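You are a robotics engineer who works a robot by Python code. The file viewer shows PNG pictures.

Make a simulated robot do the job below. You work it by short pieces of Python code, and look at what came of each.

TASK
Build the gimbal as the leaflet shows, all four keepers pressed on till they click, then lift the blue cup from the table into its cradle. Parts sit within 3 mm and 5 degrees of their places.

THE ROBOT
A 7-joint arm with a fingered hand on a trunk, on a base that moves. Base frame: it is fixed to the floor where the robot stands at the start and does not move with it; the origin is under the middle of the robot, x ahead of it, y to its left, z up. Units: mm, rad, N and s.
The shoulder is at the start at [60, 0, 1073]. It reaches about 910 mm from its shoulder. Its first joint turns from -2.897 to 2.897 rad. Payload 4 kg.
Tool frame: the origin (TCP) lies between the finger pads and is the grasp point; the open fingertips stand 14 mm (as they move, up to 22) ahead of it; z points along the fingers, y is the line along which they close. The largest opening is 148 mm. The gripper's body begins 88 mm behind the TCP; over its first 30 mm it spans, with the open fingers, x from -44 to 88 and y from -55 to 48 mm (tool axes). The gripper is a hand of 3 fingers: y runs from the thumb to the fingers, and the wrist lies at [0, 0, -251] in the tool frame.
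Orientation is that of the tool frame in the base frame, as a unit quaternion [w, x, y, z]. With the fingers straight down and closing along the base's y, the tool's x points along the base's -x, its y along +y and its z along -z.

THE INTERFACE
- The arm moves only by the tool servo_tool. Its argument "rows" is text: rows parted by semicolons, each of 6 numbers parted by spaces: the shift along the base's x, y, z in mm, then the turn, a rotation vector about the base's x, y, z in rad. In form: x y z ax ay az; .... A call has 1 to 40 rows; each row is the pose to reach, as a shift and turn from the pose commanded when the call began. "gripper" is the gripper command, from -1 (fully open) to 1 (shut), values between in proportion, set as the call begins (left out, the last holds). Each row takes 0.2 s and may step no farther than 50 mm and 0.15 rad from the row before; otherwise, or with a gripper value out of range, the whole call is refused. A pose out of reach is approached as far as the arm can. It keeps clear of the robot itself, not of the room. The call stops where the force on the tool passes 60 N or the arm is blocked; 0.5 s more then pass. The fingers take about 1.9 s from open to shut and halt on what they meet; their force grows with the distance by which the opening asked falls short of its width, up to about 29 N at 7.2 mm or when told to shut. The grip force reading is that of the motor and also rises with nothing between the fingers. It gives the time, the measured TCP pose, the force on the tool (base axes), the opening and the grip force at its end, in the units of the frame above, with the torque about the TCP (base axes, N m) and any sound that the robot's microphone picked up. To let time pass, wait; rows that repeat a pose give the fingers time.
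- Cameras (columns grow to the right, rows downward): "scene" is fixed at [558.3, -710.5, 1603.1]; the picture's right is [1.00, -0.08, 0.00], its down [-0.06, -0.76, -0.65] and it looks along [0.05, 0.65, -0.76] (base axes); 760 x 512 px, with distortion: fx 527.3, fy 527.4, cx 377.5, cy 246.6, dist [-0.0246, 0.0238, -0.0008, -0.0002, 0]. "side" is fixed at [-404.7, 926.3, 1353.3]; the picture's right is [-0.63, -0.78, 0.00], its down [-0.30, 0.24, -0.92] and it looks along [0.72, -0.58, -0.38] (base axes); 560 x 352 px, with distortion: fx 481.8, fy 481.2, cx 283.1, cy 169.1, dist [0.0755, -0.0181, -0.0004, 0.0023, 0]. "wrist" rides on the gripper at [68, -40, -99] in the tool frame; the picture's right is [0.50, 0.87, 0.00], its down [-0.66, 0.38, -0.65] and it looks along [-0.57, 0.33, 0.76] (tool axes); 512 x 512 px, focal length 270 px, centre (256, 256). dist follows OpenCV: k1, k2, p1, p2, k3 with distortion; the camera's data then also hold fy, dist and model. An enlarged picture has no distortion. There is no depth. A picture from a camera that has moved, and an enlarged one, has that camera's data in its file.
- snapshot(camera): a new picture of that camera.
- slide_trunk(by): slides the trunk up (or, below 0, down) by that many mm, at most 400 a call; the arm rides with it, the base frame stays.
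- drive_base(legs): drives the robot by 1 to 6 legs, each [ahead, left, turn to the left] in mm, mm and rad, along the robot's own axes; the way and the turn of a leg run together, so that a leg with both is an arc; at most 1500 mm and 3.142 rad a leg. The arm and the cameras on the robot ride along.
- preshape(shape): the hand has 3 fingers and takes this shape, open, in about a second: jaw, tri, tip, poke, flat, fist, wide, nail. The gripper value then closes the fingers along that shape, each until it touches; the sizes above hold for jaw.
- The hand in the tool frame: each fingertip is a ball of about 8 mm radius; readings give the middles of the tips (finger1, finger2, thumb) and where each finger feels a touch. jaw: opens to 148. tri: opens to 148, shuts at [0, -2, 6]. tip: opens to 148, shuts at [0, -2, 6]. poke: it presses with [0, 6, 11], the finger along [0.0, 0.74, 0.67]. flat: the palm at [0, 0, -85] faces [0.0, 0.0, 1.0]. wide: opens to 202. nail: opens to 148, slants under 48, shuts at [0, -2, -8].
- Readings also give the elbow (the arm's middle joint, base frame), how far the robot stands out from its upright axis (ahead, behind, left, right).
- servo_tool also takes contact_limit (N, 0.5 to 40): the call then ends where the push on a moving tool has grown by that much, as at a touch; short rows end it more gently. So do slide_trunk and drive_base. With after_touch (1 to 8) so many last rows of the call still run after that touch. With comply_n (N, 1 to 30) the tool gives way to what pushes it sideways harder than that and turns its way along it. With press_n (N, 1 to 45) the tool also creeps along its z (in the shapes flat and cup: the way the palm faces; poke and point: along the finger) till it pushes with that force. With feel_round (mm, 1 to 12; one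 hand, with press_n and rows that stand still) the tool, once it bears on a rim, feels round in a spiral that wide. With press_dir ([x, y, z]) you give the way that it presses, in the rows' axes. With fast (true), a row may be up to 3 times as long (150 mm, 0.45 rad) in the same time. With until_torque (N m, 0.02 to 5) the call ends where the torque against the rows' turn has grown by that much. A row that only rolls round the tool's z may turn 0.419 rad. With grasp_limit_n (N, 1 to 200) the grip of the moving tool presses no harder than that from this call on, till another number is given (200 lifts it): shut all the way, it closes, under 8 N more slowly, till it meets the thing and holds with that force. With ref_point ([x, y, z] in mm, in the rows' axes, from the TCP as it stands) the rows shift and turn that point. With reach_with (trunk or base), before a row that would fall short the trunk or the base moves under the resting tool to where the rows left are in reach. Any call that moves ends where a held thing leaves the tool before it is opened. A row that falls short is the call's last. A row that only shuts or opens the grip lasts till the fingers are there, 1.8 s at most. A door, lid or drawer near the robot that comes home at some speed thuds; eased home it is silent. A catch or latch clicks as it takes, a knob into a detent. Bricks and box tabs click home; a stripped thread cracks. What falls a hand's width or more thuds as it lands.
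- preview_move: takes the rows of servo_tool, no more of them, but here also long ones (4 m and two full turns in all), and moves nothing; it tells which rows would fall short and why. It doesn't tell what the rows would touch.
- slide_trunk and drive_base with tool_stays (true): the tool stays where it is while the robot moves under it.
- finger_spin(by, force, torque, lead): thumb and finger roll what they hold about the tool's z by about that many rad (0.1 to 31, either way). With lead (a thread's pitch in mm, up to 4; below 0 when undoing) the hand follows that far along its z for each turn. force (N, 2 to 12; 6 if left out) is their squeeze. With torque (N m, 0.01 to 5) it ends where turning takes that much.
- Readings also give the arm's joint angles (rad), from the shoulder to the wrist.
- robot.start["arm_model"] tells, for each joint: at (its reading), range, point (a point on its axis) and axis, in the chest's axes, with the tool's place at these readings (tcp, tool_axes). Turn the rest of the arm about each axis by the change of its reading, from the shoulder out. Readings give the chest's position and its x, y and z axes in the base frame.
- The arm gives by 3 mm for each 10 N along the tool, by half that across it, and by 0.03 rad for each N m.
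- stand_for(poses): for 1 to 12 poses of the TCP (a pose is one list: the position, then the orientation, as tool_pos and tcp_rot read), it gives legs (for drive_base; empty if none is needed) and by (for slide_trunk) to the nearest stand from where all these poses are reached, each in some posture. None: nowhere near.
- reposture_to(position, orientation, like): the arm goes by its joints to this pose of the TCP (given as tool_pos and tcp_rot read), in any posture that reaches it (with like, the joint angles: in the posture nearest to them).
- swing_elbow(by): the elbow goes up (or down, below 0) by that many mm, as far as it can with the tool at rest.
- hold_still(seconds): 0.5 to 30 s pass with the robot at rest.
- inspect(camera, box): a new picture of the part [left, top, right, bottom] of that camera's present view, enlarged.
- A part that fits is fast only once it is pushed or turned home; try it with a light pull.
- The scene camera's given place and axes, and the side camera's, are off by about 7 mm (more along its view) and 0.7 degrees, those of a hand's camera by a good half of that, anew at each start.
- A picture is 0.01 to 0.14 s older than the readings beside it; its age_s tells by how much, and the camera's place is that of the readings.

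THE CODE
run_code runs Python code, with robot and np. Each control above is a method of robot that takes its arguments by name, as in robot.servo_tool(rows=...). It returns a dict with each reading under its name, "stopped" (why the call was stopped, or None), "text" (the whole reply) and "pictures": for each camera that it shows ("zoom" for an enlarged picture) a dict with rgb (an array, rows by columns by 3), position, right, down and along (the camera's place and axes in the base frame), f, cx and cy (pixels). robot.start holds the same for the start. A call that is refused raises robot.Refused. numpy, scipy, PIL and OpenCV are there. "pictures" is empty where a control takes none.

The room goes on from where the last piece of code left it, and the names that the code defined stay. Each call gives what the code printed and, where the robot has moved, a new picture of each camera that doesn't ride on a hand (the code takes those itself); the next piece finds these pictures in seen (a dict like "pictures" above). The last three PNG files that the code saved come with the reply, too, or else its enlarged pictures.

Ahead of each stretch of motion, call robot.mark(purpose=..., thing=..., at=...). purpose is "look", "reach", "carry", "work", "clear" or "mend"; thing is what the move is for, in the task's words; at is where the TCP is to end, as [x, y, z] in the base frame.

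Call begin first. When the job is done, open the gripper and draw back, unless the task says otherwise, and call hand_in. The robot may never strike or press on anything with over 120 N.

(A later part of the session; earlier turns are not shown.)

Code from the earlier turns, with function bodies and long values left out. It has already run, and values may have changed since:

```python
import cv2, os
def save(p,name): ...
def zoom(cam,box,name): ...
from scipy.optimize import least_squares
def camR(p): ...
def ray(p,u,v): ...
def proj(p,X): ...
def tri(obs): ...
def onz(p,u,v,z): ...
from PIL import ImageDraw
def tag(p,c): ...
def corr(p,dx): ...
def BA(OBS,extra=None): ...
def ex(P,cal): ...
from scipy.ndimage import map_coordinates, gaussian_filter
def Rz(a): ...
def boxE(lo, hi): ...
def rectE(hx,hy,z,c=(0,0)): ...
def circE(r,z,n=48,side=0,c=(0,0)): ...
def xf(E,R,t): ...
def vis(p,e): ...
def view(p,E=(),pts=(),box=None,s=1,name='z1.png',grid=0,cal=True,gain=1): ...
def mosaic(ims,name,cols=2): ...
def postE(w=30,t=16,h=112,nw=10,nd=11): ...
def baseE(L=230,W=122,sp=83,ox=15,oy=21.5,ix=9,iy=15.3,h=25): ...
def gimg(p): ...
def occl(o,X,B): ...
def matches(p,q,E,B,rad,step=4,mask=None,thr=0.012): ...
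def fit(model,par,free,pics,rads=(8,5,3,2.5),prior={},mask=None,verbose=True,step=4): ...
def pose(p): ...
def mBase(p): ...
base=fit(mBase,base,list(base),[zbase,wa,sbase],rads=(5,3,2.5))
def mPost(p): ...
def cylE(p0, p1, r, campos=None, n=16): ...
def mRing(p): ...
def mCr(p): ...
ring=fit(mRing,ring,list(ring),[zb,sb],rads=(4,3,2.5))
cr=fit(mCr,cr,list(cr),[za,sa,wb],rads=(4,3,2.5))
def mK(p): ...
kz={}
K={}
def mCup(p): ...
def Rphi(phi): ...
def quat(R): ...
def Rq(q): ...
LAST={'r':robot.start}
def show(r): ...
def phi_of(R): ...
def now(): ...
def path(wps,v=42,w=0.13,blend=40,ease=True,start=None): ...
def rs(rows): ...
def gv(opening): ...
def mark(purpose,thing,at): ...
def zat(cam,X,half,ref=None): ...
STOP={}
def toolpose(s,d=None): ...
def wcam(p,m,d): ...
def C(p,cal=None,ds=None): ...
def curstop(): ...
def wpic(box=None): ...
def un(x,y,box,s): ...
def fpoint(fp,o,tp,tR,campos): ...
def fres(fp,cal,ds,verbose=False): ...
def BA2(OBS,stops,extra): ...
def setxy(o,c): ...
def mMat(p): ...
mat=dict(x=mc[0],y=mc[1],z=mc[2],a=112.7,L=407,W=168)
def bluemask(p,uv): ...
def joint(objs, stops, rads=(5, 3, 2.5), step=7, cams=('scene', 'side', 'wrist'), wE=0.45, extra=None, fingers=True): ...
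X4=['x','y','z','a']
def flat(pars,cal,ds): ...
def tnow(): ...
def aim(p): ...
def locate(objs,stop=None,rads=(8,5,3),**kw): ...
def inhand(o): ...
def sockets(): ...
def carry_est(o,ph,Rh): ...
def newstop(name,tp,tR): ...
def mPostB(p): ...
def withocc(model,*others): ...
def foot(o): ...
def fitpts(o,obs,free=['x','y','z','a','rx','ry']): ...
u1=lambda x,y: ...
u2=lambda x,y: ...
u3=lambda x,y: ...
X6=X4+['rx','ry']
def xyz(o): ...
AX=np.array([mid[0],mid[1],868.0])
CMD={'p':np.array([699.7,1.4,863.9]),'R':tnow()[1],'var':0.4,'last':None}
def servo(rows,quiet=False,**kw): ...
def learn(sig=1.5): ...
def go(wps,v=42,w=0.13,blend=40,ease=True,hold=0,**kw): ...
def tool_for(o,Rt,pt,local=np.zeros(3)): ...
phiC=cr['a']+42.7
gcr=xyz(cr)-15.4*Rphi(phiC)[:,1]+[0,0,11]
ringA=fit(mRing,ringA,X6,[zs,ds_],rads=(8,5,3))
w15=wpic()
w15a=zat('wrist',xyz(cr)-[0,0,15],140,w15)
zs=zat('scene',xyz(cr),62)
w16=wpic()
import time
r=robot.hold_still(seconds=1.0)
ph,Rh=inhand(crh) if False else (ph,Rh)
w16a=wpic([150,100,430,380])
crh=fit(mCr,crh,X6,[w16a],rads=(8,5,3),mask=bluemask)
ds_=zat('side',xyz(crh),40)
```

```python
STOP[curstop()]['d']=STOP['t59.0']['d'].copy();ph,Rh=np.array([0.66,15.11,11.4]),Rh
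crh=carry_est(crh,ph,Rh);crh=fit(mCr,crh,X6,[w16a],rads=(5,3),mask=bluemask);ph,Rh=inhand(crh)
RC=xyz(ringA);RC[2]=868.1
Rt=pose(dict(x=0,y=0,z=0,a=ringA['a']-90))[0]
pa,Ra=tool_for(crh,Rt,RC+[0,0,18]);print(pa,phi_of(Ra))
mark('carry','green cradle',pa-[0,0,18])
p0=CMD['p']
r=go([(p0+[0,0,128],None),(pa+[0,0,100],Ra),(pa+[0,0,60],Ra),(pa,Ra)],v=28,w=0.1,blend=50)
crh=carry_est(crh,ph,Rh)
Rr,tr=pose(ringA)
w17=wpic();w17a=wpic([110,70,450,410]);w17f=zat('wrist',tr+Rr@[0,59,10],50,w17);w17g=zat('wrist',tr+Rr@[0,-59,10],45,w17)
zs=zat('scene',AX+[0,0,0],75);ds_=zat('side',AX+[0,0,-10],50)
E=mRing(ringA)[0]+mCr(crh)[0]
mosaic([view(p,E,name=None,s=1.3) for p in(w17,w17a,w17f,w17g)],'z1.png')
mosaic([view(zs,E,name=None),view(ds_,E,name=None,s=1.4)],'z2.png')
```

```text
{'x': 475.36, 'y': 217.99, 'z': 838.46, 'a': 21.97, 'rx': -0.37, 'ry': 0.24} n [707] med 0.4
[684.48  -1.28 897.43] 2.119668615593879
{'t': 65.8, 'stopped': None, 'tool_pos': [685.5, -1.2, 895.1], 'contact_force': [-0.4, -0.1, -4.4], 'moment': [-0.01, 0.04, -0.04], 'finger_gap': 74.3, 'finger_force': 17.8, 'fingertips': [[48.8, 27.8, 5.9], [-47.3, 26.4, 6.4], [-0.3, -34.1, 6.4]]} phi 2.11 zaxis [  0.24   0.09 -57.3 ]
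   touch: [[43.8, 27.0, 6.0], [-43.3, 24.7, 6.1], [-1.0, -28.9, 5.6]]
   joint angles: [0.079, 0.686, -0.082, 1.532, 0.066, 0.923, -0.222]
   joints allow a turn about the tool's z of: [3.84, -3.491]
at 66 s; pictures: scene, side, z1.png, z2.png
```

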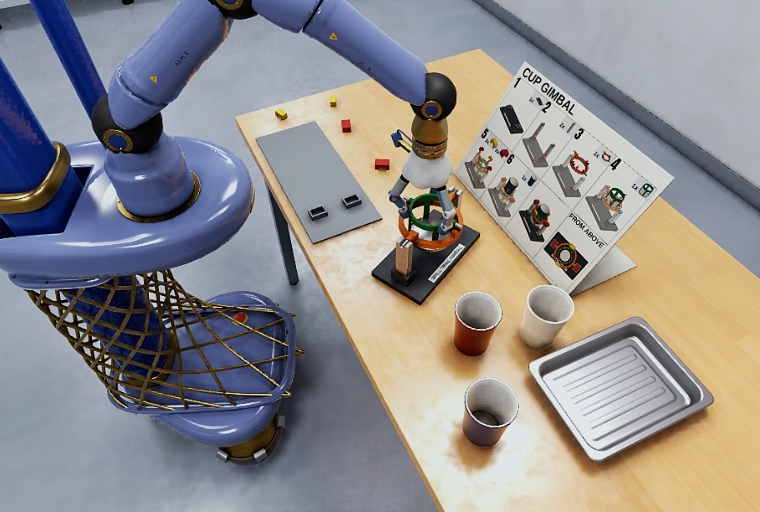

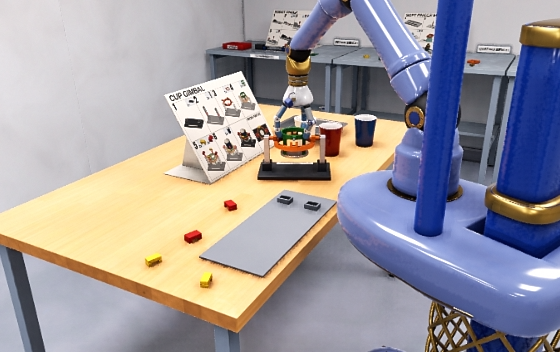

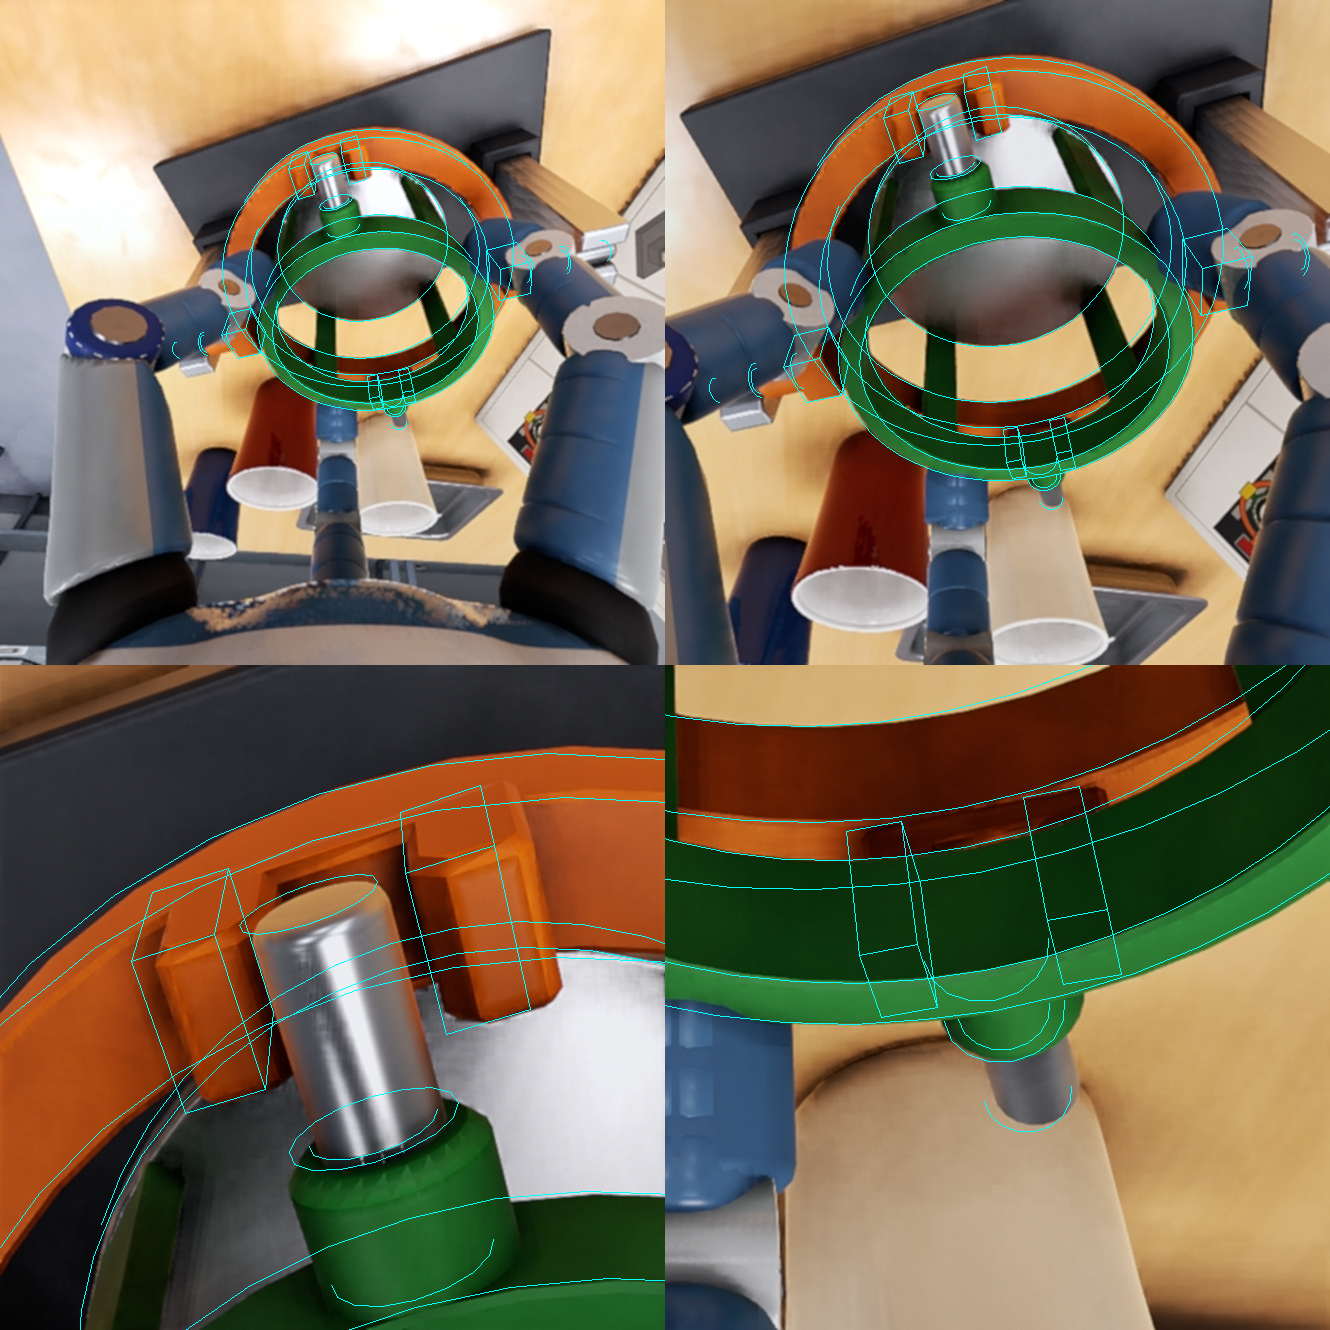

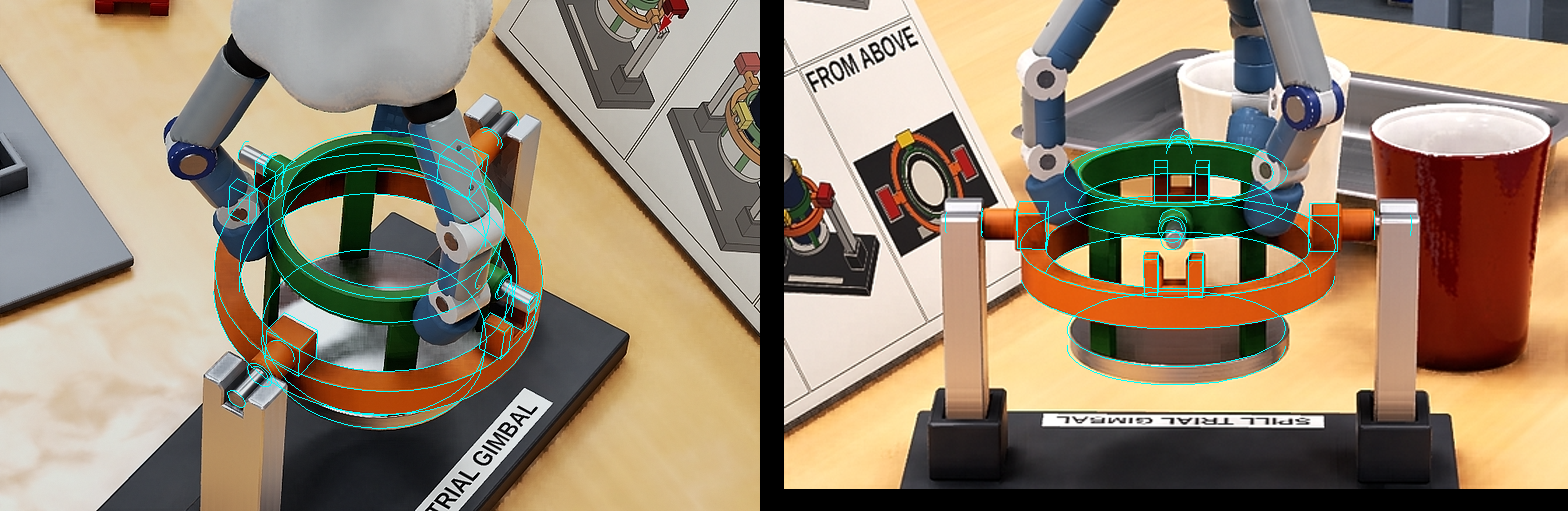

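```python
def xf(E,R,t): t=np.array(t,float); return [(R@e[0]+t,R@e[1]+t,R@e[2],R@e[3])+tuple(e[4:]) for e in E]
def vis(p,e):
    v=np.array(p['position'])-(e[0]+e[1])/2;a,b=v@e[2]>0,v@e[3]>0
    return (a!=b) if len(e)>4 else (a or b)
def silE(p0,p1,r0,r1=None,n=36):
    r1=r0 if r1 is None else r1
    p0=np.array(p0,float);p1=np.array(p1,float);Ln=np.linalg.norm(p1-p0);ax=(p1-p0)/Ln
    a=np.cross(ax,[0,0,1.]) if abs(ax[2])<.9 else np.array([1.,0,0]);a/=np.linalg.norm(a);b=np.cross(ax,a);f=lambda t:a*np.cos(t)+b*np.sin(t);k=-(r1-r0)/Ln*ax
    return [(p0+r0*f(t),p1+r1*f(t),f(t-np.pi/n)+k,f(t+np.pi/n)+k,1) for t in np.arange(n)*2*np.pi/n]
def forkE(cy,fi,fo,ft,fz,zb_):
    E=[]
    for k in(-1,1):
        xs=sorted([k*fi,k*fo]);E+=[e for e in boxE([xs[0],cy-ft/2,zb_+(4.5 if 0 else 0)],[xs[1],cy+ft/2,fz-2.5]) if abs(e[0][2]-e[1][2])>1]
        E+=rectE(2.25,ft/2-0.6,fz,(k*(fo-3.2),cy))
    return E
def mRing(p):
    R,t=pose(p);zt=-p['dz'];zb_=zt-p['h']
    E=circE(p['ro'],zt)+circE(p['ri'],zt)+circE(p['ro'],zb_,side=1)+circE(p['ri'],zb_,side=-1);B=[]
    rm=(p['ro']+p['ri'])/2
    for s_ in(-1,1):
        E+=silE([s_*(p['sh']+1),0,0],[s_*(p['pe']-1),0,0],4)+silE([s_*(rm+p['bx']+1),0,0],[s_*(p['sh']-2),0,0],6)
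        lo,hi=[s_*rm-p['bx'],-p['by'],zt],[s_*rm+p['bx'],p['by'],p['bz']];E+=boxE(lo,hi);B.append((R,t,lo,hi))
        E+=forkE(s_*p['fr'],p['fi'],p['fo'],p['ft'],p['fz'],zt)
        for k in(-1,1):
            xs=sorted([k*p['fi'],k*p['fo']]);B.append((R,t,[xs[0],s_*p['fr']-p['ft']/2,zt],[xs[1],s_*p['fr']+p['ft']/2,p['fz']-1]))
    return xf(E,R,t),B
def mCr(p):
    R,t=pose(p)
    E=circE(p['ro'],p['zt'])+circE(p['ri'],p['zt'])+circE(p['ro'],p['zt']-p['h'],side=1)+circE(p['ri'],p['zt']-p['h'],side=-1)
    E+=circE(p['rd'],p['zb'],side=1)
    for s_ in(-1,1): E+=silE([s_*(p['sh']+1),0,0],[s_*(p['pe']-1),0,0],4)+silE([s_*(p['ro']+1),0,0],[s_*(p['sh']-2),0,0],6)
    return xf(E,R,t),[]
def hoopB(o,ro,ri,z0,z1,n=24):
    R,t=pose(o);return [(R@Rz(a),t,[ri-.2,-ri*np.pi/n-.5,z0-.2],[ro+.2,ri*np.pi/n+.5,z1+.2]) for a in np.arange(n)*2*np.pi/n]
def occ(model,Bs):
    def m(p): E,B=model(p);return E,B+Bs
    m.__name__=model.__name__;return m
crB=lambda o:hoopB(o,44.8,39.2,-6.8,6.3);ringB=lambda o:hoopB(o,63.7,53.8,-21.8,-8.5)
for o in(ring,ringA): o.update(fi=4.6,fo=11.8,ft=9.6,fz=6.5)
w17b=wpic([90,0,450,300])
locate([(occ(mBase,crB(crh)+ringB(ringA)),base,[],[w17b]),(occ(mRing,crB(crh)),ringA,X6,[w17a,w17f,zs,ds_]),(occ(mCr,ringB(ringA)),crh,X6,[w17a,w17f,w17g,zs,ds_])],rads=(10,6,4,2.5));learn()
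Rr,tr=pose(ringA);print('cradle in ring',Rr.T@(xyz(crh)-tr),crh['a']-ringA['a']+90,inhand(crh))
E=mRing(ringA)[0]+mCr(crh)[0]
mosaic([view(p,E,name=None,s=1.5) for p in(w17a,w17f)],'z1.png')
mosaic([view(zs,E,name=None,box=(200,100,580,440),s=2),view(ds_,E,name=None,box=(150,70,430,300),s=2.8)],'z2.png')
```

```text
mBase {} wr:261/0.73
mRing {'x': 699.68, 'y': -0.06, 'z': 868.23, 'a': 48.87, 'rx': 0.04, 'ry': -0.26} wr:238/0.29 wr:229/0.08 sc:263/0.17 si:177/0.24
mCr {'x': 700.26, 'y': -0.9, 'z': 883.54, 'a': -41.31, 'rx': 0.06, 'ry': 0.27} wr:210/0.25 wr:120/0.05 wr:200/0.12 sc:173/0.14 si:145/0.28
t65.8 [-0.9  -1.18 -0.2 ] [-0.12  0.05  0.02]
true - commanded [ 0.11 -1.09 -2.53] [0.02 0.14 0.01] gain 0.41
cradle in ring [-0.18 -0.98 15.31] -0.18524447269956568 (array([ 0.9 , 15.67, 11.41]), array([[-0.69,  0.73, -0.  ],
       [ 0.73,  0.69,  0.01],
       [ 0.01,  0.  , -1.  ]]))
at 66 s; pictures: z1.png, z2.png
```

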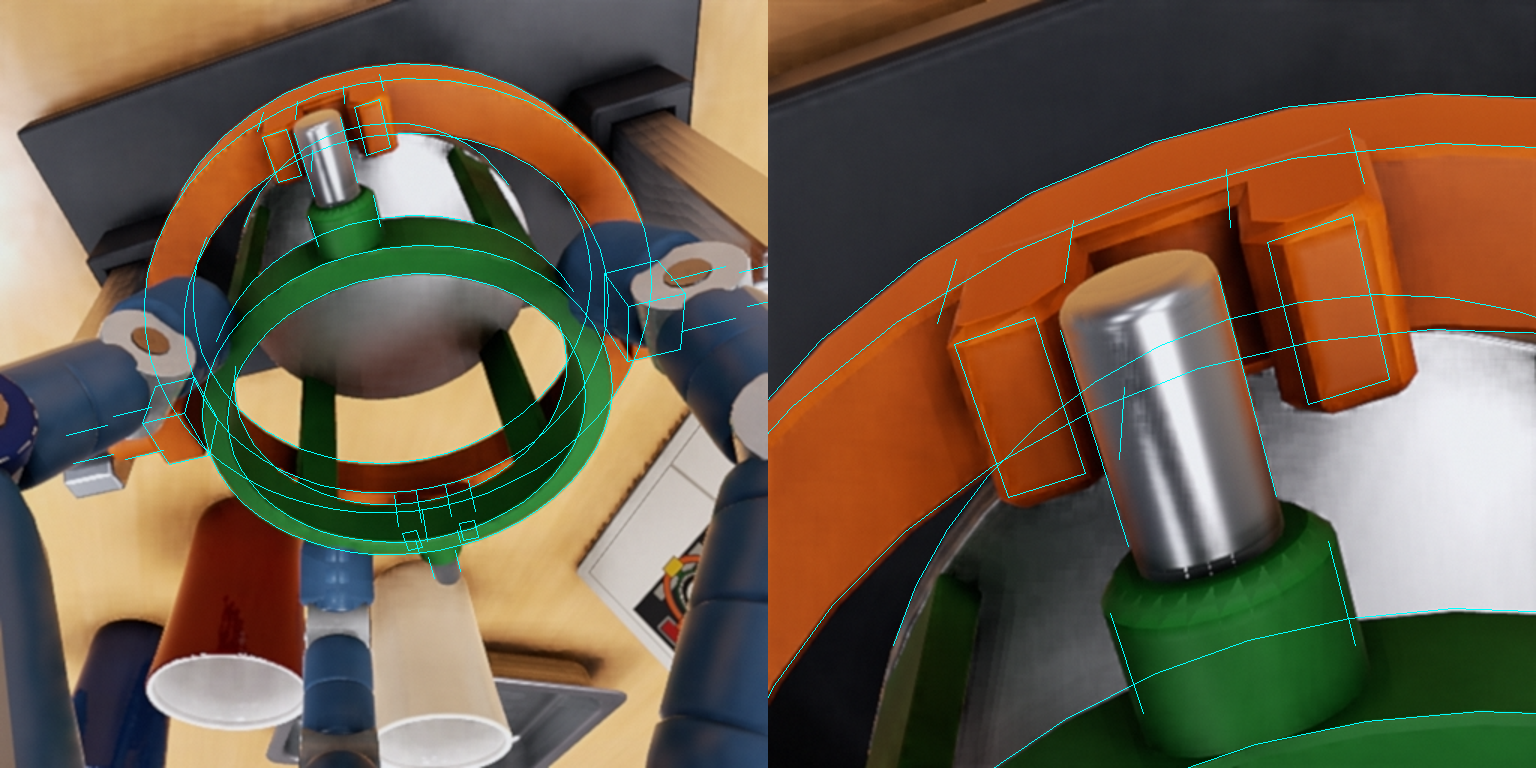

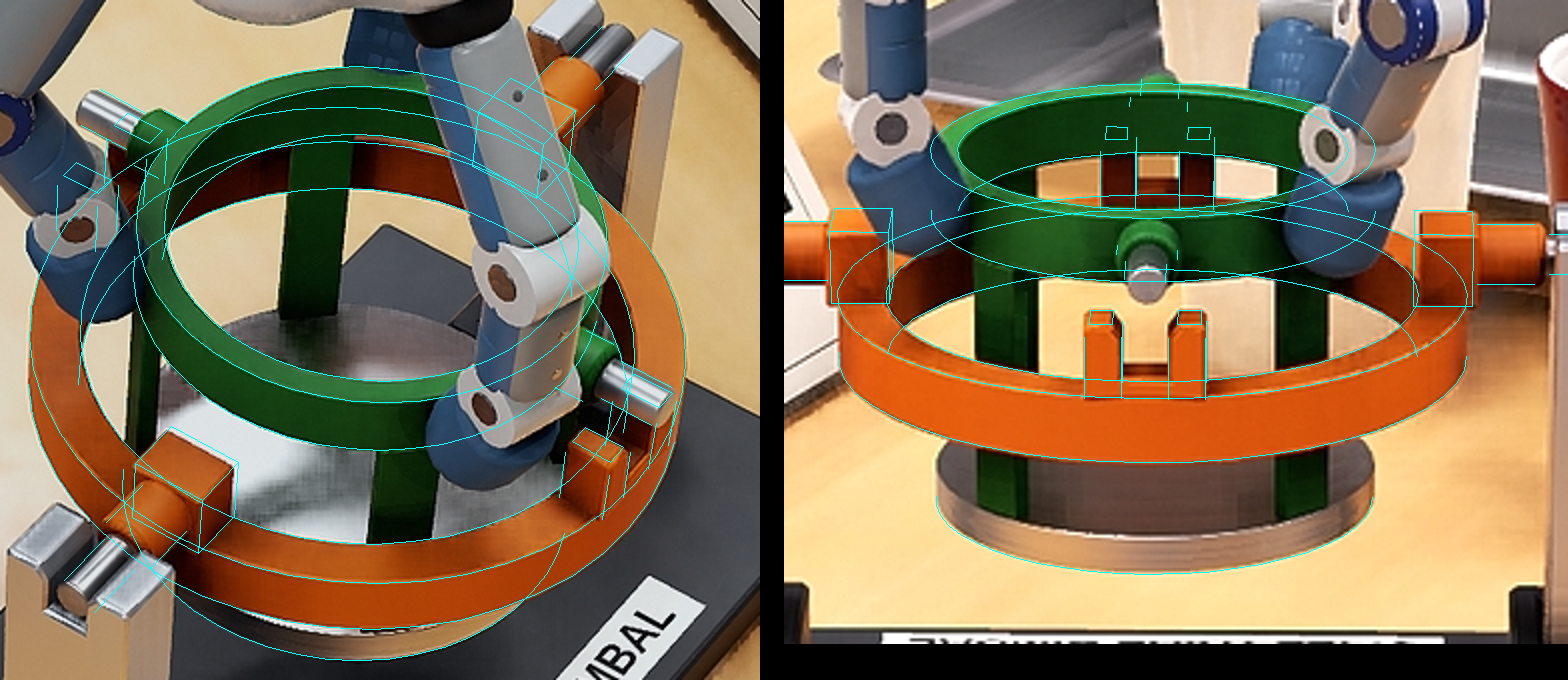

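```python
ph,Rh=inhand(crh);RC=xyz(ringA)
Rt=pose(dict(x=0,y=0,z=0,a=ringA['a']-90.1))[0]
pa,Ra=tool_for(crh,Rt,RC+[0,0,13]);pb=pa+[0,0,-16]
mark('carry','green cradle',pa-[0,0,13])
r=go([(pa,Ra),(pb,Ra)],v=3,w=0.02,blend=1,ease=False,contact_limit=3)
crh=carry_est(crh,ph,Rh)
w18=wpic();w18a=wpic([110,70,450,410]);w18f=zat('wrist',tr+Rr@[0,59,0],50,w18);w18b=wpic([70,0,450,300])
zs=zat('scene',AX+[0,0,0],75);ds_=zat('side',AX+[0,0,-10],50)
locate([(occ(mBase,crB(crh)+ringB(ringA)),base,[],[w18b]),(occ(mRing,crB(crh)),ringA,X6,[w18a,w18f,zs,ds_]),(occ(mCr,ringB(ringA)),crh,X6,[w18a,w18f,zs,ds_])],rads=(10,6,4,2.5));learn()
Rr,tr=pose(ringA);print('cradle in ring',Rr.T@(xyz(crh)-tr),crh['a']-ringA['a']+90,inhand(crh))
mosaic([view(p,name=None,s=1.5) for p in(w18a,w18f)],'z1.png')
mosaic([view(zs,name=None,box=(200,100,580,440),s=2),view(ds_,name=None,box=(150,70,430,300),s=2.8)],'z2.png')
```

```text
{'t': 68.1, 'stopped': "stopped in row 7: the force on the tool changed by as much as was asked; the commanded pose now lies on the row's line, as far along as the tool got", 'tool_pos': [686.1, -0.6, 879.5], 'contact_force': [-0.8, -0.1, -4.0], 'moment': [-0.01, 0.08, -0.02], 'finger_gap': 74.2, 'finger_force': 18.2, 'fingertips': [[48.8, 27.8, 5.9], [-47.3, 26.4, 6.4], [-0.3, -34.1, 6.4]]} phi 2.27 zaxis [  0.25  -0.4  -57.3 ]
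   touch: [[44.5, 26.9, 6.6], [-43.0, 25.0, 5.1], [0.0, -28.8, 5.5]]
   joint angles: [0.073, 0.709, -0.084, 1.545, 0.063, 0.885, -0.218]
   joints allow a turn about the tool's z of: [3.84, -3.491]
   stopped in row 7: the force on the tool changed by as much as was asked; the commanded pose now lies on the row's line, as far along as the tool got
mBase {} wr:251/0.52
mRing {'x': 699.88, 'y': 0.15, 'z': 868.24, 'a': 49.31, 'rx': -0.12, 'ry': -0.23} wr:249/0.27 wr:177/0.07 sc:275/0.18 si:166/0.36
mCr {'x': 700.48, 'y': 0.42, 'z': 868.22, 'a': -41.23, 'rx': -0.14, 'ry': 0.16} wr:198/0.24 wr:84/0.12 sc:177/0.15 si:145/0.22
t68.1 [-1.19 -0.46  0.06] [-0.05  0.09 -0.02]
true - commanded [-1.19 -0.06 -0.44] [-0.05  0.09 -0.02] gain 0.64
cradle in ring [ 0.6  -0.28 -0.02] -0.5465933525564424 (array([ 0.96, 15.59, 11.37]), array([[-0.69,  0.73, -0.01],
       [ 0.73,  0.69,  0.01],
       [ 0.01, -0.  , -1.  ]]))
at 68 s; pictures: scene, side, z1.png, z2.png
```

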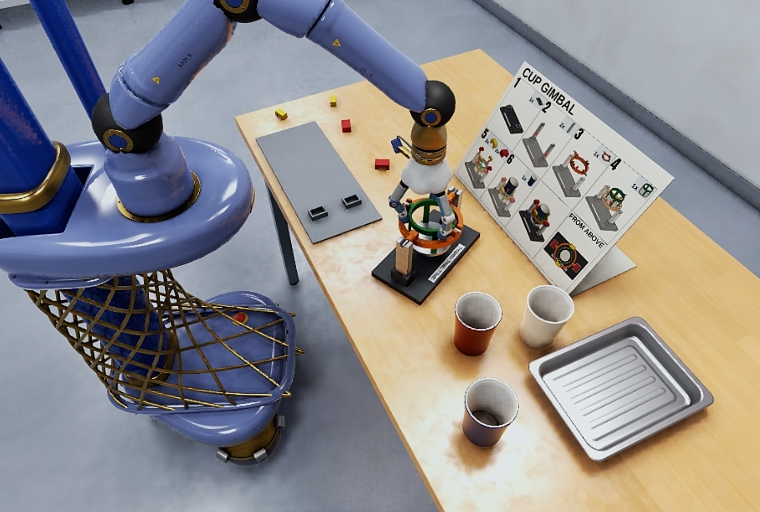

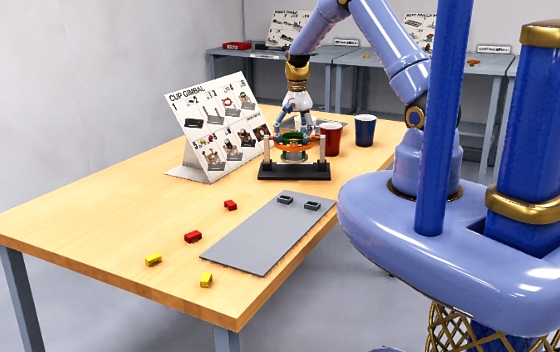

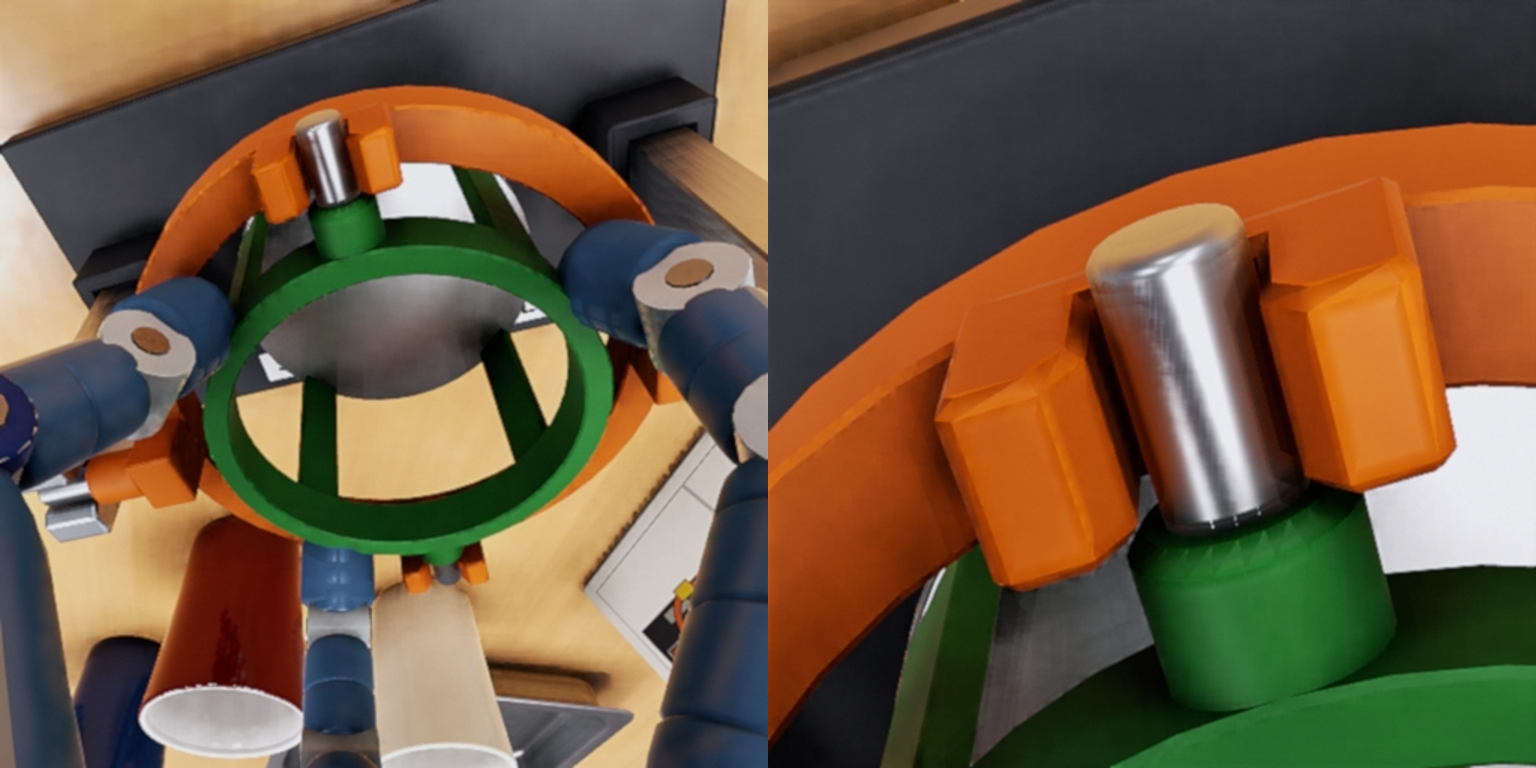

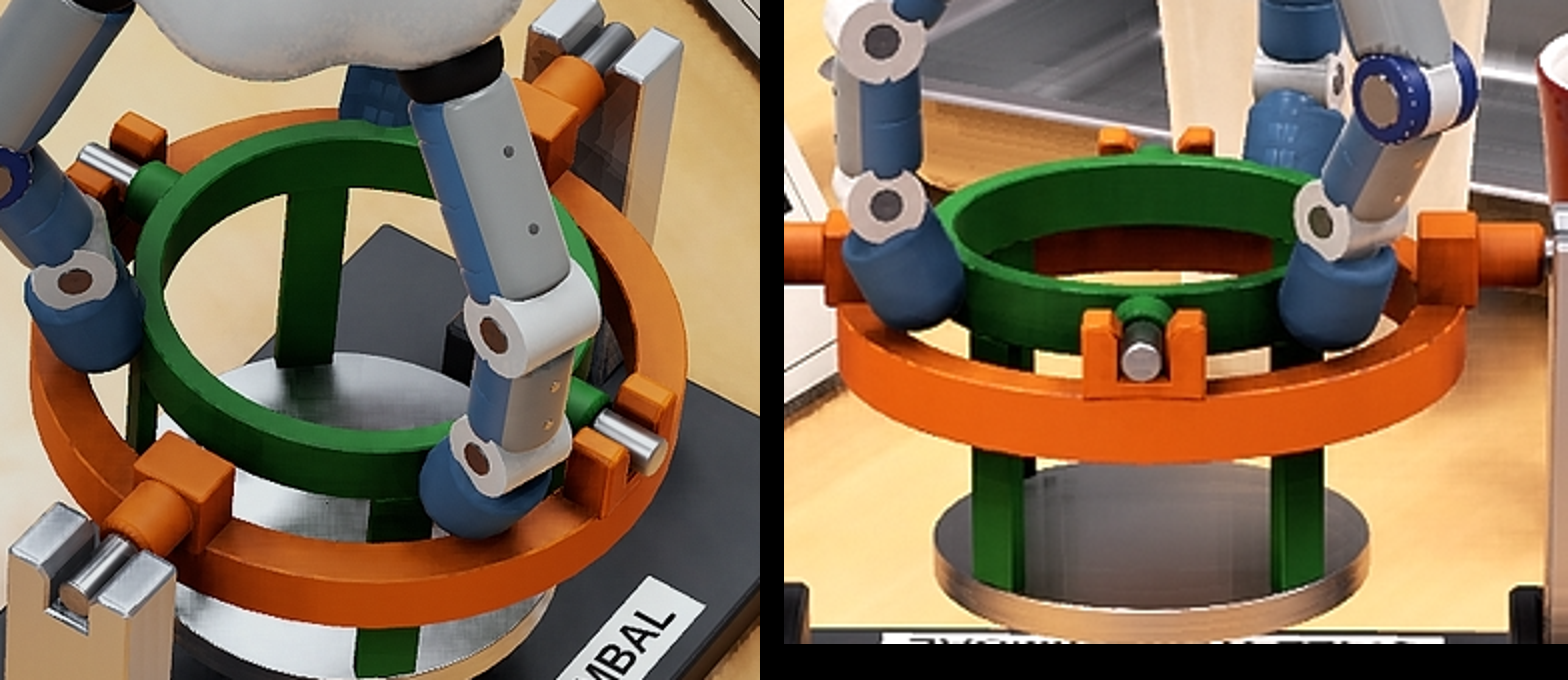

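```python
p0=CMD['p'].copy()
mark('clear','green cradle',p0+[0,0,35])
r=servo([[0,0,-1,0,0,0]]*3,gripper=gv(118))
def kgrasp(k,phi,yc=-3): return xyz(k)-yc*Rphi(phi)[:,1]+[0,0,6.3]
k=K['r2'];k.update(rx=0,ry=0,z=765.2);phiK=k['a'];gk=kgrasp(k,phiK)
r=go([(p0+[0,0,32],None)],v=20)
mark('reach','red keeper',gk)
r=go([(p0+[-25,75,48],-2),(gk+[5,-25,110],phiK),(gk+[0,0,22],phiK)],v=45,blend=45,gripper=gv(54))
def seek(k):
    w=wpic();wa_=zat('wrist',xyz(k)-[0,0,6],60,w);return w,wa_
w19,w19a=seek(k)
k2=fit(mK,k,X4,[w19a],rads=(25,15,8,4),mask=bluemask);print(inhand(k2))
zs=zat('scene',AX+[0,0,0],75);ds_=zat('side',AX+[0,0,-10],50)
mosaic([view(w19,mK(k)[0],name=None),view(w19a,mK(k2)[0],name=None),view(zs,name=None),view(ds_,name=None,s=1.35)],'z1.png')
```

```text
{'t': 69.1, 'stopped': None, 'tool_pos': [686.2, -1.2, 876.5], 'contact_force': [0.2, -0.5, -0.7], 'moment': [-0.02, 0.02, -0.01], 'finger_gap': 94.1, 'finger_force': 0.0, 'fingertips': [[55.3, 31.9, 5.2], [-55.2, 31.6, 6.0], [0.0, -45.7, 5.5]]} phi 2.27 zaxis [  0.41  -0.4  -57.3 ]
   mean force: [-0.52, -0.11, 0.39]
   joint angles: [0.073, 0.71, -0.082, 1.548, 0.063, 0.88, -0.218]
   joints allow a turn about the tool's z of: [3.84, -3.491]
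{'t': 70.5, 'stopped': None, 'tool_pos': [685.6, -1.4, 911.2], 'contact_force': [0.0, -0.3, 0.0], 'moment': [0.0, -0.01, 0.04], 'finger_gap': 120.9, 'finger_force': 0.1, 'fingertips': [[58.5, 34.6, 5.5], [-59.8, 33.7, 6.2], [0.1, -67.7, 5.6]]} phi 2.43 zaxis [  0.25  -0.4  -57.3 ]
   joint angles: [0.073, 0.658, -0.086, 1.527, 0.058, 0.951, -0.216]
   joints allow a turn about the tool's z of: [3.84, -3.491]
{'t': 72.8, 'stopped': None, 'tool_pos': [625.1, 293.6, 794.6], 'contact_force': [0.7, 0.1, 0.2], 'moment': [0.01, 0.01, -0.02], 'finger_gap': 54.0, 'finger_force': 0.0, 'fingertips': [[30.1, 16.3, 6.1], [-30.2, 17.2, 5.4], [0.7, -35.4, 5.9]]} phi -6.81 zaxis [  0.16  -0.01 -57.3 ]
   joint angles: [-0.499, 0.838, -0.056, 1.616, 0.066, 0.686, 0.525]
   joints allow a turn about the tool's z of: [3.142, -4.363]
{'x': 622.61, 'y': 295.83, 'z': 766.09, 'a': -6.92} n [469] med 0.38
(array([ 1.91, -2.82, 28.5 ]), array([[-0.,  1.,  0.],
       [ 1.,  0.,  0.],
       [ 0.,  0., -1.]]))
at 73 s; pictures: scene, side, z1.png
```

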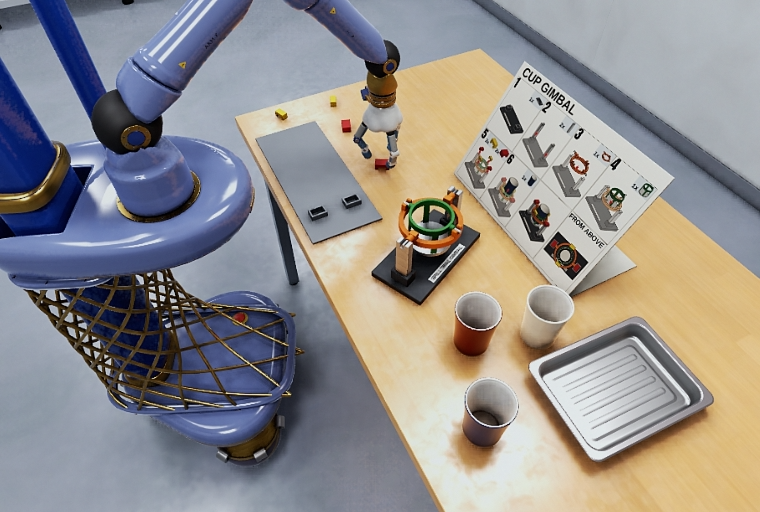

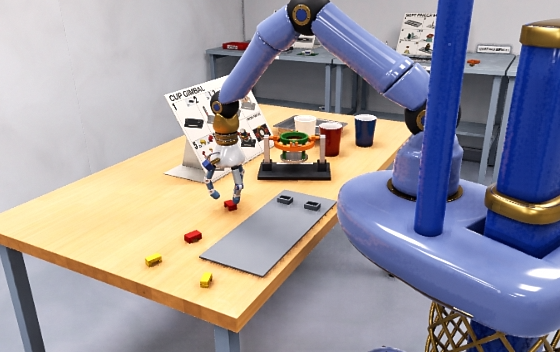

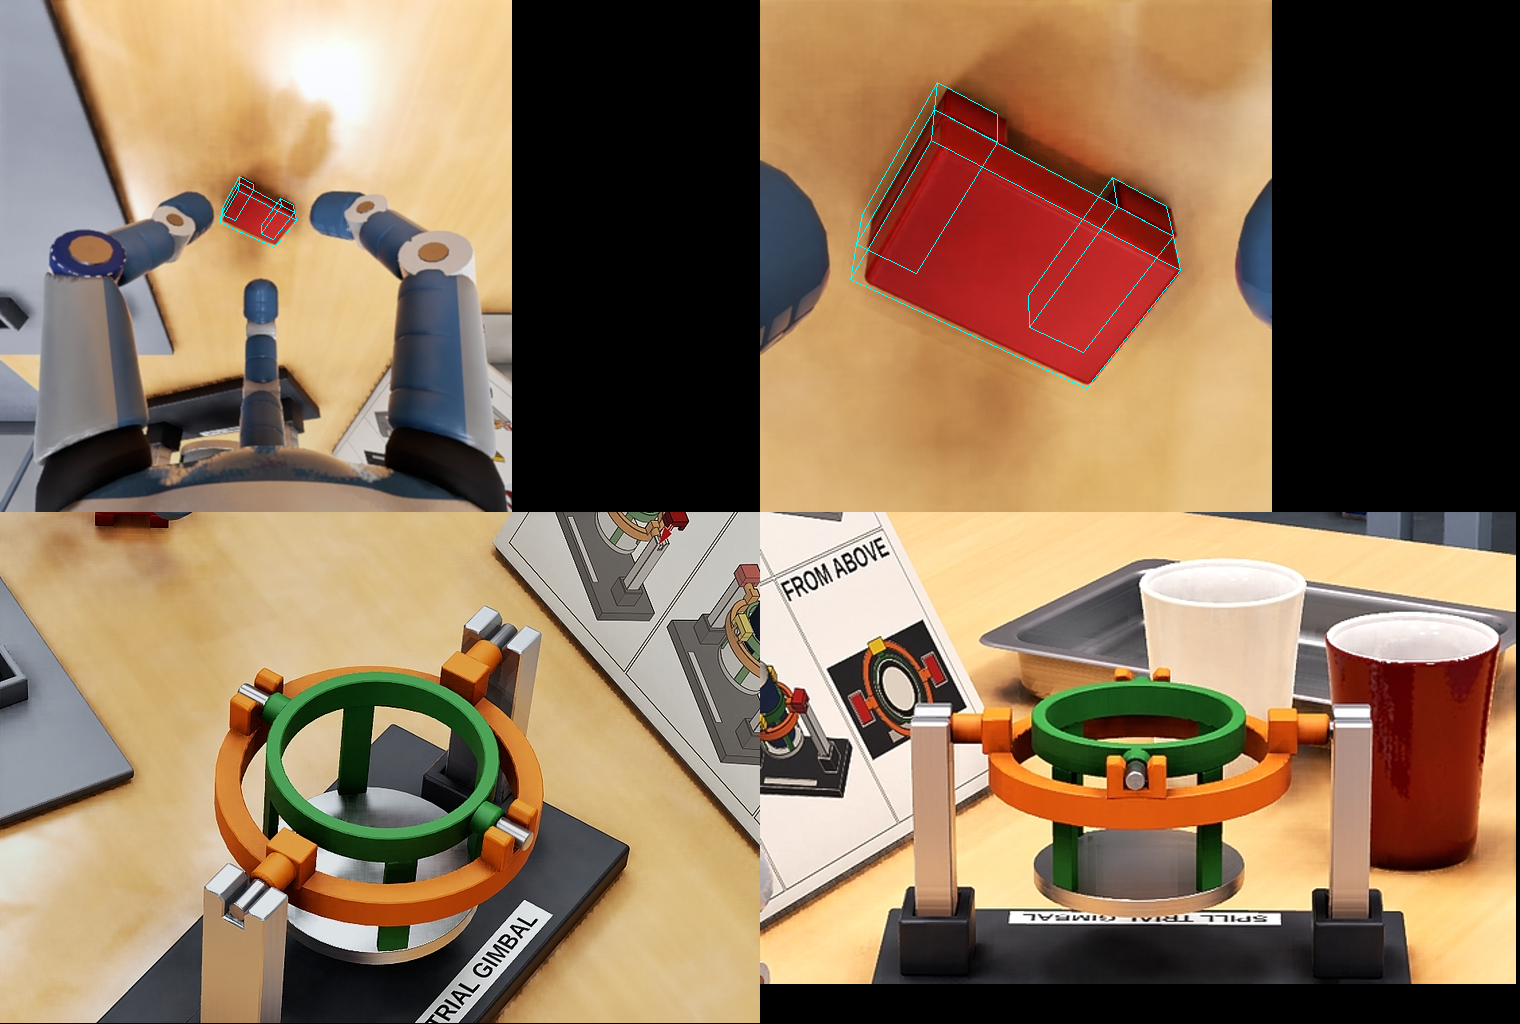

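```python
from scipy.spatial import ConvexHull
_dirs=np.array([[np.cos(a)*np.cos(e),np.sin(a)*np.cos(e),np.sin(e)] for a in np.radians([0,30,60,90]) for e in np.radians([0,30,60,90])])
def rbox(lo,hi,r):
    lo=np.array(lo,float)+r;hi=np.array(hi,float)-r;out=[]
    for sx in(0,1):
        for sy in(0,1):
            for sz in(0,1):
                s_=np.array([sx,sy,sz]);out.append(np.where(s_,hi,lo)+r*_dirs*(2*s_-1))
    return np.vstack(out)
def kparts(p):
    L,W=p['L']/2,p['W']/2;Ls,Ws=p['Ls']/2,p['Ws']/2
    return [rbox([-L,-W,-p['hc']],[L,W,0],p['r']),rbox([p['li'],-Ws,-p['H']],[Ls,Ws,-p['hc']+.3],.5),rbox([-Ls,-Ws,-p['H']],[-p['li'],Ws,-p['hc']+.3],.5)]
def cmask(p,col):
    a=gaussian_filter(np.asarray(p['rgb']).astype(float),(0.6,0.6,0))+4;R_,G_,B_=a[...,0],a[...,1],a[...,2]
    if col=='r': return (G_/R_<0.42)&(np.abs(G_-B_)/R_<0.13)&(R_>25)
    return (G_/R_>0.72)&(B_/G_<0.47)&(R_>45)
def outline(p,col,near):
    m=cv2.morphologyEx(cmask(p,col).astype(np.uint8),cv2.MORPH_CLOSE,np.ones((5,5),np.uint8));m=cv2.morphologyEx(m,cv2.MORPH_OPEN,np.ones((3,3),np.uint8))
    cs,_=cv2.findContours(m,cv2.RETR_EXTERNAL,cv2.CHAIN_APPROX_NONE);cs=[c for c in cs if len(c)>40]
    c=max(cs,key=lambda c:cv2.pointPolygonTest(c,tuple(map(float,near)),True))[:,0].astype(float)
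    a=np.asarray(p['rgb']).astype(int);bl=cv2.dilate(((a[...,2]-a[...,0])>12).astype(np.uint8),np.ones((9,9),np.uint8))
    ok=(bl[c[:,1].astype(int),c[:,0].astype(int)]==0)&(c.min(1)>2)&(c[:,0]<m.shape[1]-3)&(c[:,1]<m.shape[0]-3)
    return c[ok][::2]
def sdist(q,o,pts):
    R,t=pose(o);ds=[]
    for V in kparts(o):
        eq=ConvexHull(proj(q,V@R.T+t)).equations;ds.append((pts@eq[:,:2].T+eq[:,2]).max(1))
    return np.min(ds,0)+0.5
def kfit(o,col,pics,free,prior={},verbose=True):
    o=dict(o);o0=dict(o);qs=[C(p) for p in pics];R,t=pose(o);cs=[outline(p,col,proj(q,t-[0,0,3])[0]) for p,q in zip(pics,qs)]
    def res(x):
        pp=dict(o);pp.update(zip(free,x));return np.concatenate([sdist(q,pp,c) for q,c in zip(qs,cs)]+[[(pp[k]-o0[k])/s_ for k,s_ in prior.items()]])
    for fs in(10,3,1):
        s=least_squares(res,[o[k] for k in free],loss='cauchy' if fs<10 else 'soft_l1',f_scale=fs,diff_step=None,x_scale=1.0,max_nfev=30);o.update(zip(free,map(float,s.x)))
    if verbose: print({k:round(o[k],2) for k in free},[len(c) for c in cs],'med',round(float(np.median(np.abs(s.fun))),2))
    o['_c']=cs;return o
def kview(p,o,i=0,s=1.3,E=()):
    im=view(p,E,name=None,s=s);d=ImageDraw.Draw(im);R,t=pose(o)
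    for V in kparts(o):
        uv=proj(C(p),V@R.T+t);h=(uv[ConvexHull(uv).vertices]+.5)*s-.5;d.line([tuple(x) for x in h]+[tuple(h[0])],fill=(0,255,255))
    if i is not None:
        for u,v in o['_c'][i]: d.point(((u+.5)*s-.5,(v+.5)*s-.5),fill=(0,0,255))
    return im
k=K['r2'];k.update(L=35,W=22,Ls=35.2,Ws=22.2,hc=8,H=16,li=9,r=0.9)
k2=kfit(k,'r',[w19a],X4)
STOP[curstop()]['d'][:3]=xyz(k)-xyz(k2)
for it in range(2):
    k=kfit(k,'r',kz['r2']+[w19a],X4+['L','W','Ls','Ws','H','li'])
    k2=kfit(k,'r',[w19a],['x','y','z']);STOP[curstop()]['d'][:3]+=xyz(k)-xyz(k2);print(STOP[curstop()]['d'])
mosaic([kview(w19a,k,2),kview(kz['r2'][0],k,0,s=2).crop((500,250,1100,800)),kview(kz['r2'][1],k,1,s=2.5).crop((400,150,1000,750))],'z1.png',3)
print(inhand(k)[0])
```

```text
{'x': 623.81, 'y': 295.47, 'z': 765.46, 'a': -7.07} [419] med 0.81
{'x': 623.5, 'y': 294.08, 'z': 764.65, 'a': -7.06, 'L': 35.06, 'W': 22.63, 'Ls': 35.08, 'Ws': 22.29, 'H': 16.07, 'li': 8.77} [242, 149, 419] med 0.46
{'x': 623.56, 'y': 293.99, 'z': 764.5} [419] med 0.33
[-0.46 -1.12 -0.11  0.    0.    0.  ]
{'x': 623.49, 'y': 294.09, 'z': 764.64, 'a': -7.06, 'L': 35.11, 'W': 22.66, 'Ls': 35.12, 'Ws': 22.33, 'H': 16.07, 'li': 8.78} [242, 149, 419] med 0.44
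{'x': 623.54, 'y': 294.0, 'z': 764.51} [419] med 0.33
[-0.52 -1.04  0.03  0.    0.    0.  ]
[ 1.38 -1.35 29.98]
at 73 s; pictures: z1.png
```

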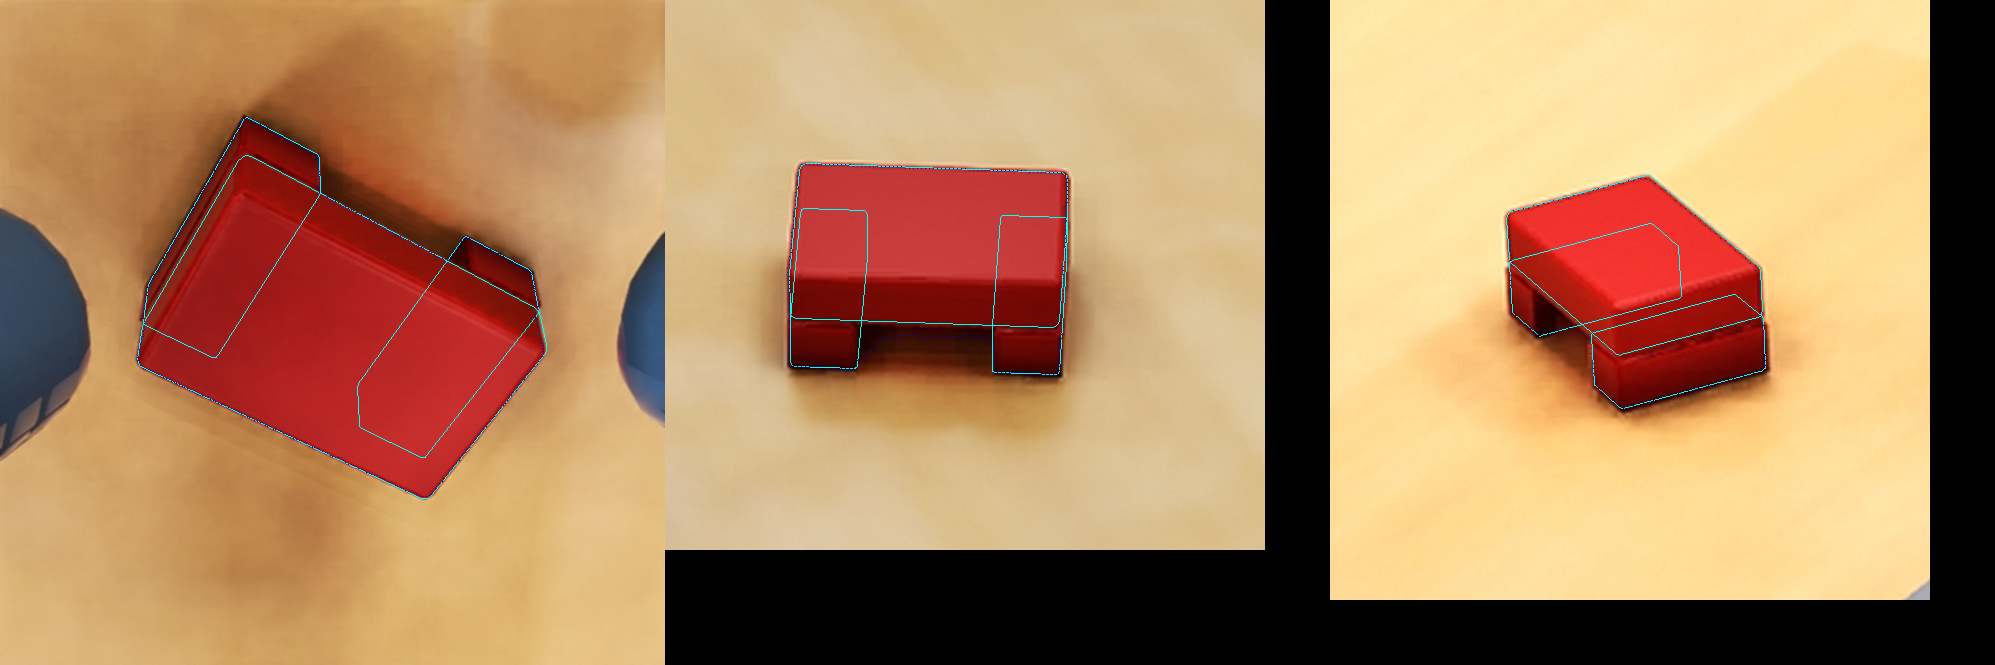

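```python
K['r2']=k;learn();phiK=k['a'];gk=kgrasp(k,phiK)
mark('reach','red keeper',gk)
r=go([(gk,phiK)],v=14)
r=servo(np.zeros((5,6)),gripper=1,grasp_limit_n=8)
w20=wpic();w20a=wpic([190,165,330,305])
kh=kfit(k,'r',[w20a],X6,prior={'rx':1,'ry':1});print(inhand(kh))
zs=zat('scene',xyz(k),45);ds_=zat('side',xyz(k),35)
mosaic([kview(w20a,kh,s=1),view(zs,name=None),view(ds_,name=None,s=1.35)],'z1.png')
```

```text
true - commanded [-1.79 -1.32  1.13] [-0.01 -0.16  0.24] gain 0.50
{'t': 74.0, 'stopped': None, 'tool_pos': [627.0, 293.6, 770.2], 'contact_force': [0.4, 0.2, 0.4], 'moment': [0.01, 0.05, 0.02], 'finger_gap': 54.1, 'finger_force': 0.1, 'fingertips': [[30.1, 16.3, 6.1], [-30.2, 17.2, 5.4], [0.7, -35.4, 5.9]]} phi -7.29 zaxis [  0.26   0.23 -57.3 ]
   joint angles: [-0.494, 0.89, -0.054, 1.602, 0.072, 0.646, 0.527]
   joints allow a turn about the tool's z of: [3.142, -4.363]
{'t': 76.0, 'stopped': None, 'tool_pos': [627.0, 293.6, 770.1], 'contact_force': [-0.6, 0.2, 0.3], 'moment': [0.04, -0.01, 0.01], 'finger_gap': 24.3, 'finger_force': 8.2, 'fingertips': [[18.0, 10.6, 5.0], [-16.7, 9.4, 4.9], [-0.6, -16.3, 4.4]]} phi -7.22 zaxis [  0.26   0.23 -57.3 ]
   mean force: [0.01, -0.01, 0.15]
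   touch: [[11.5, 8.8, 5.2], [-10.8, 8.8, 4.4], [0.4, -10.3, 4.3]]
   joint angles: [-0.494, 0.89, -0.054, 1.602, 0.072, 0.646, 0.527]
   joints allow a turn about the tool's z of: [3.142, -4.363]
{'x': 634.67, 'y': 294.35, 'z': 765.25, 'a': -7.97, 'rx': -0.45, 'ry': 1.46} [211] med 0.38
(array([1.69, 7.5 , 4.89]), array([[-0.01,  1.  ,  0.01],
       [ 1.  ,  0.01,  0.03],
       [ 0.03,  0.01, -1.  ]]))
at 76 s; pictures: scene, side, z1.png
```

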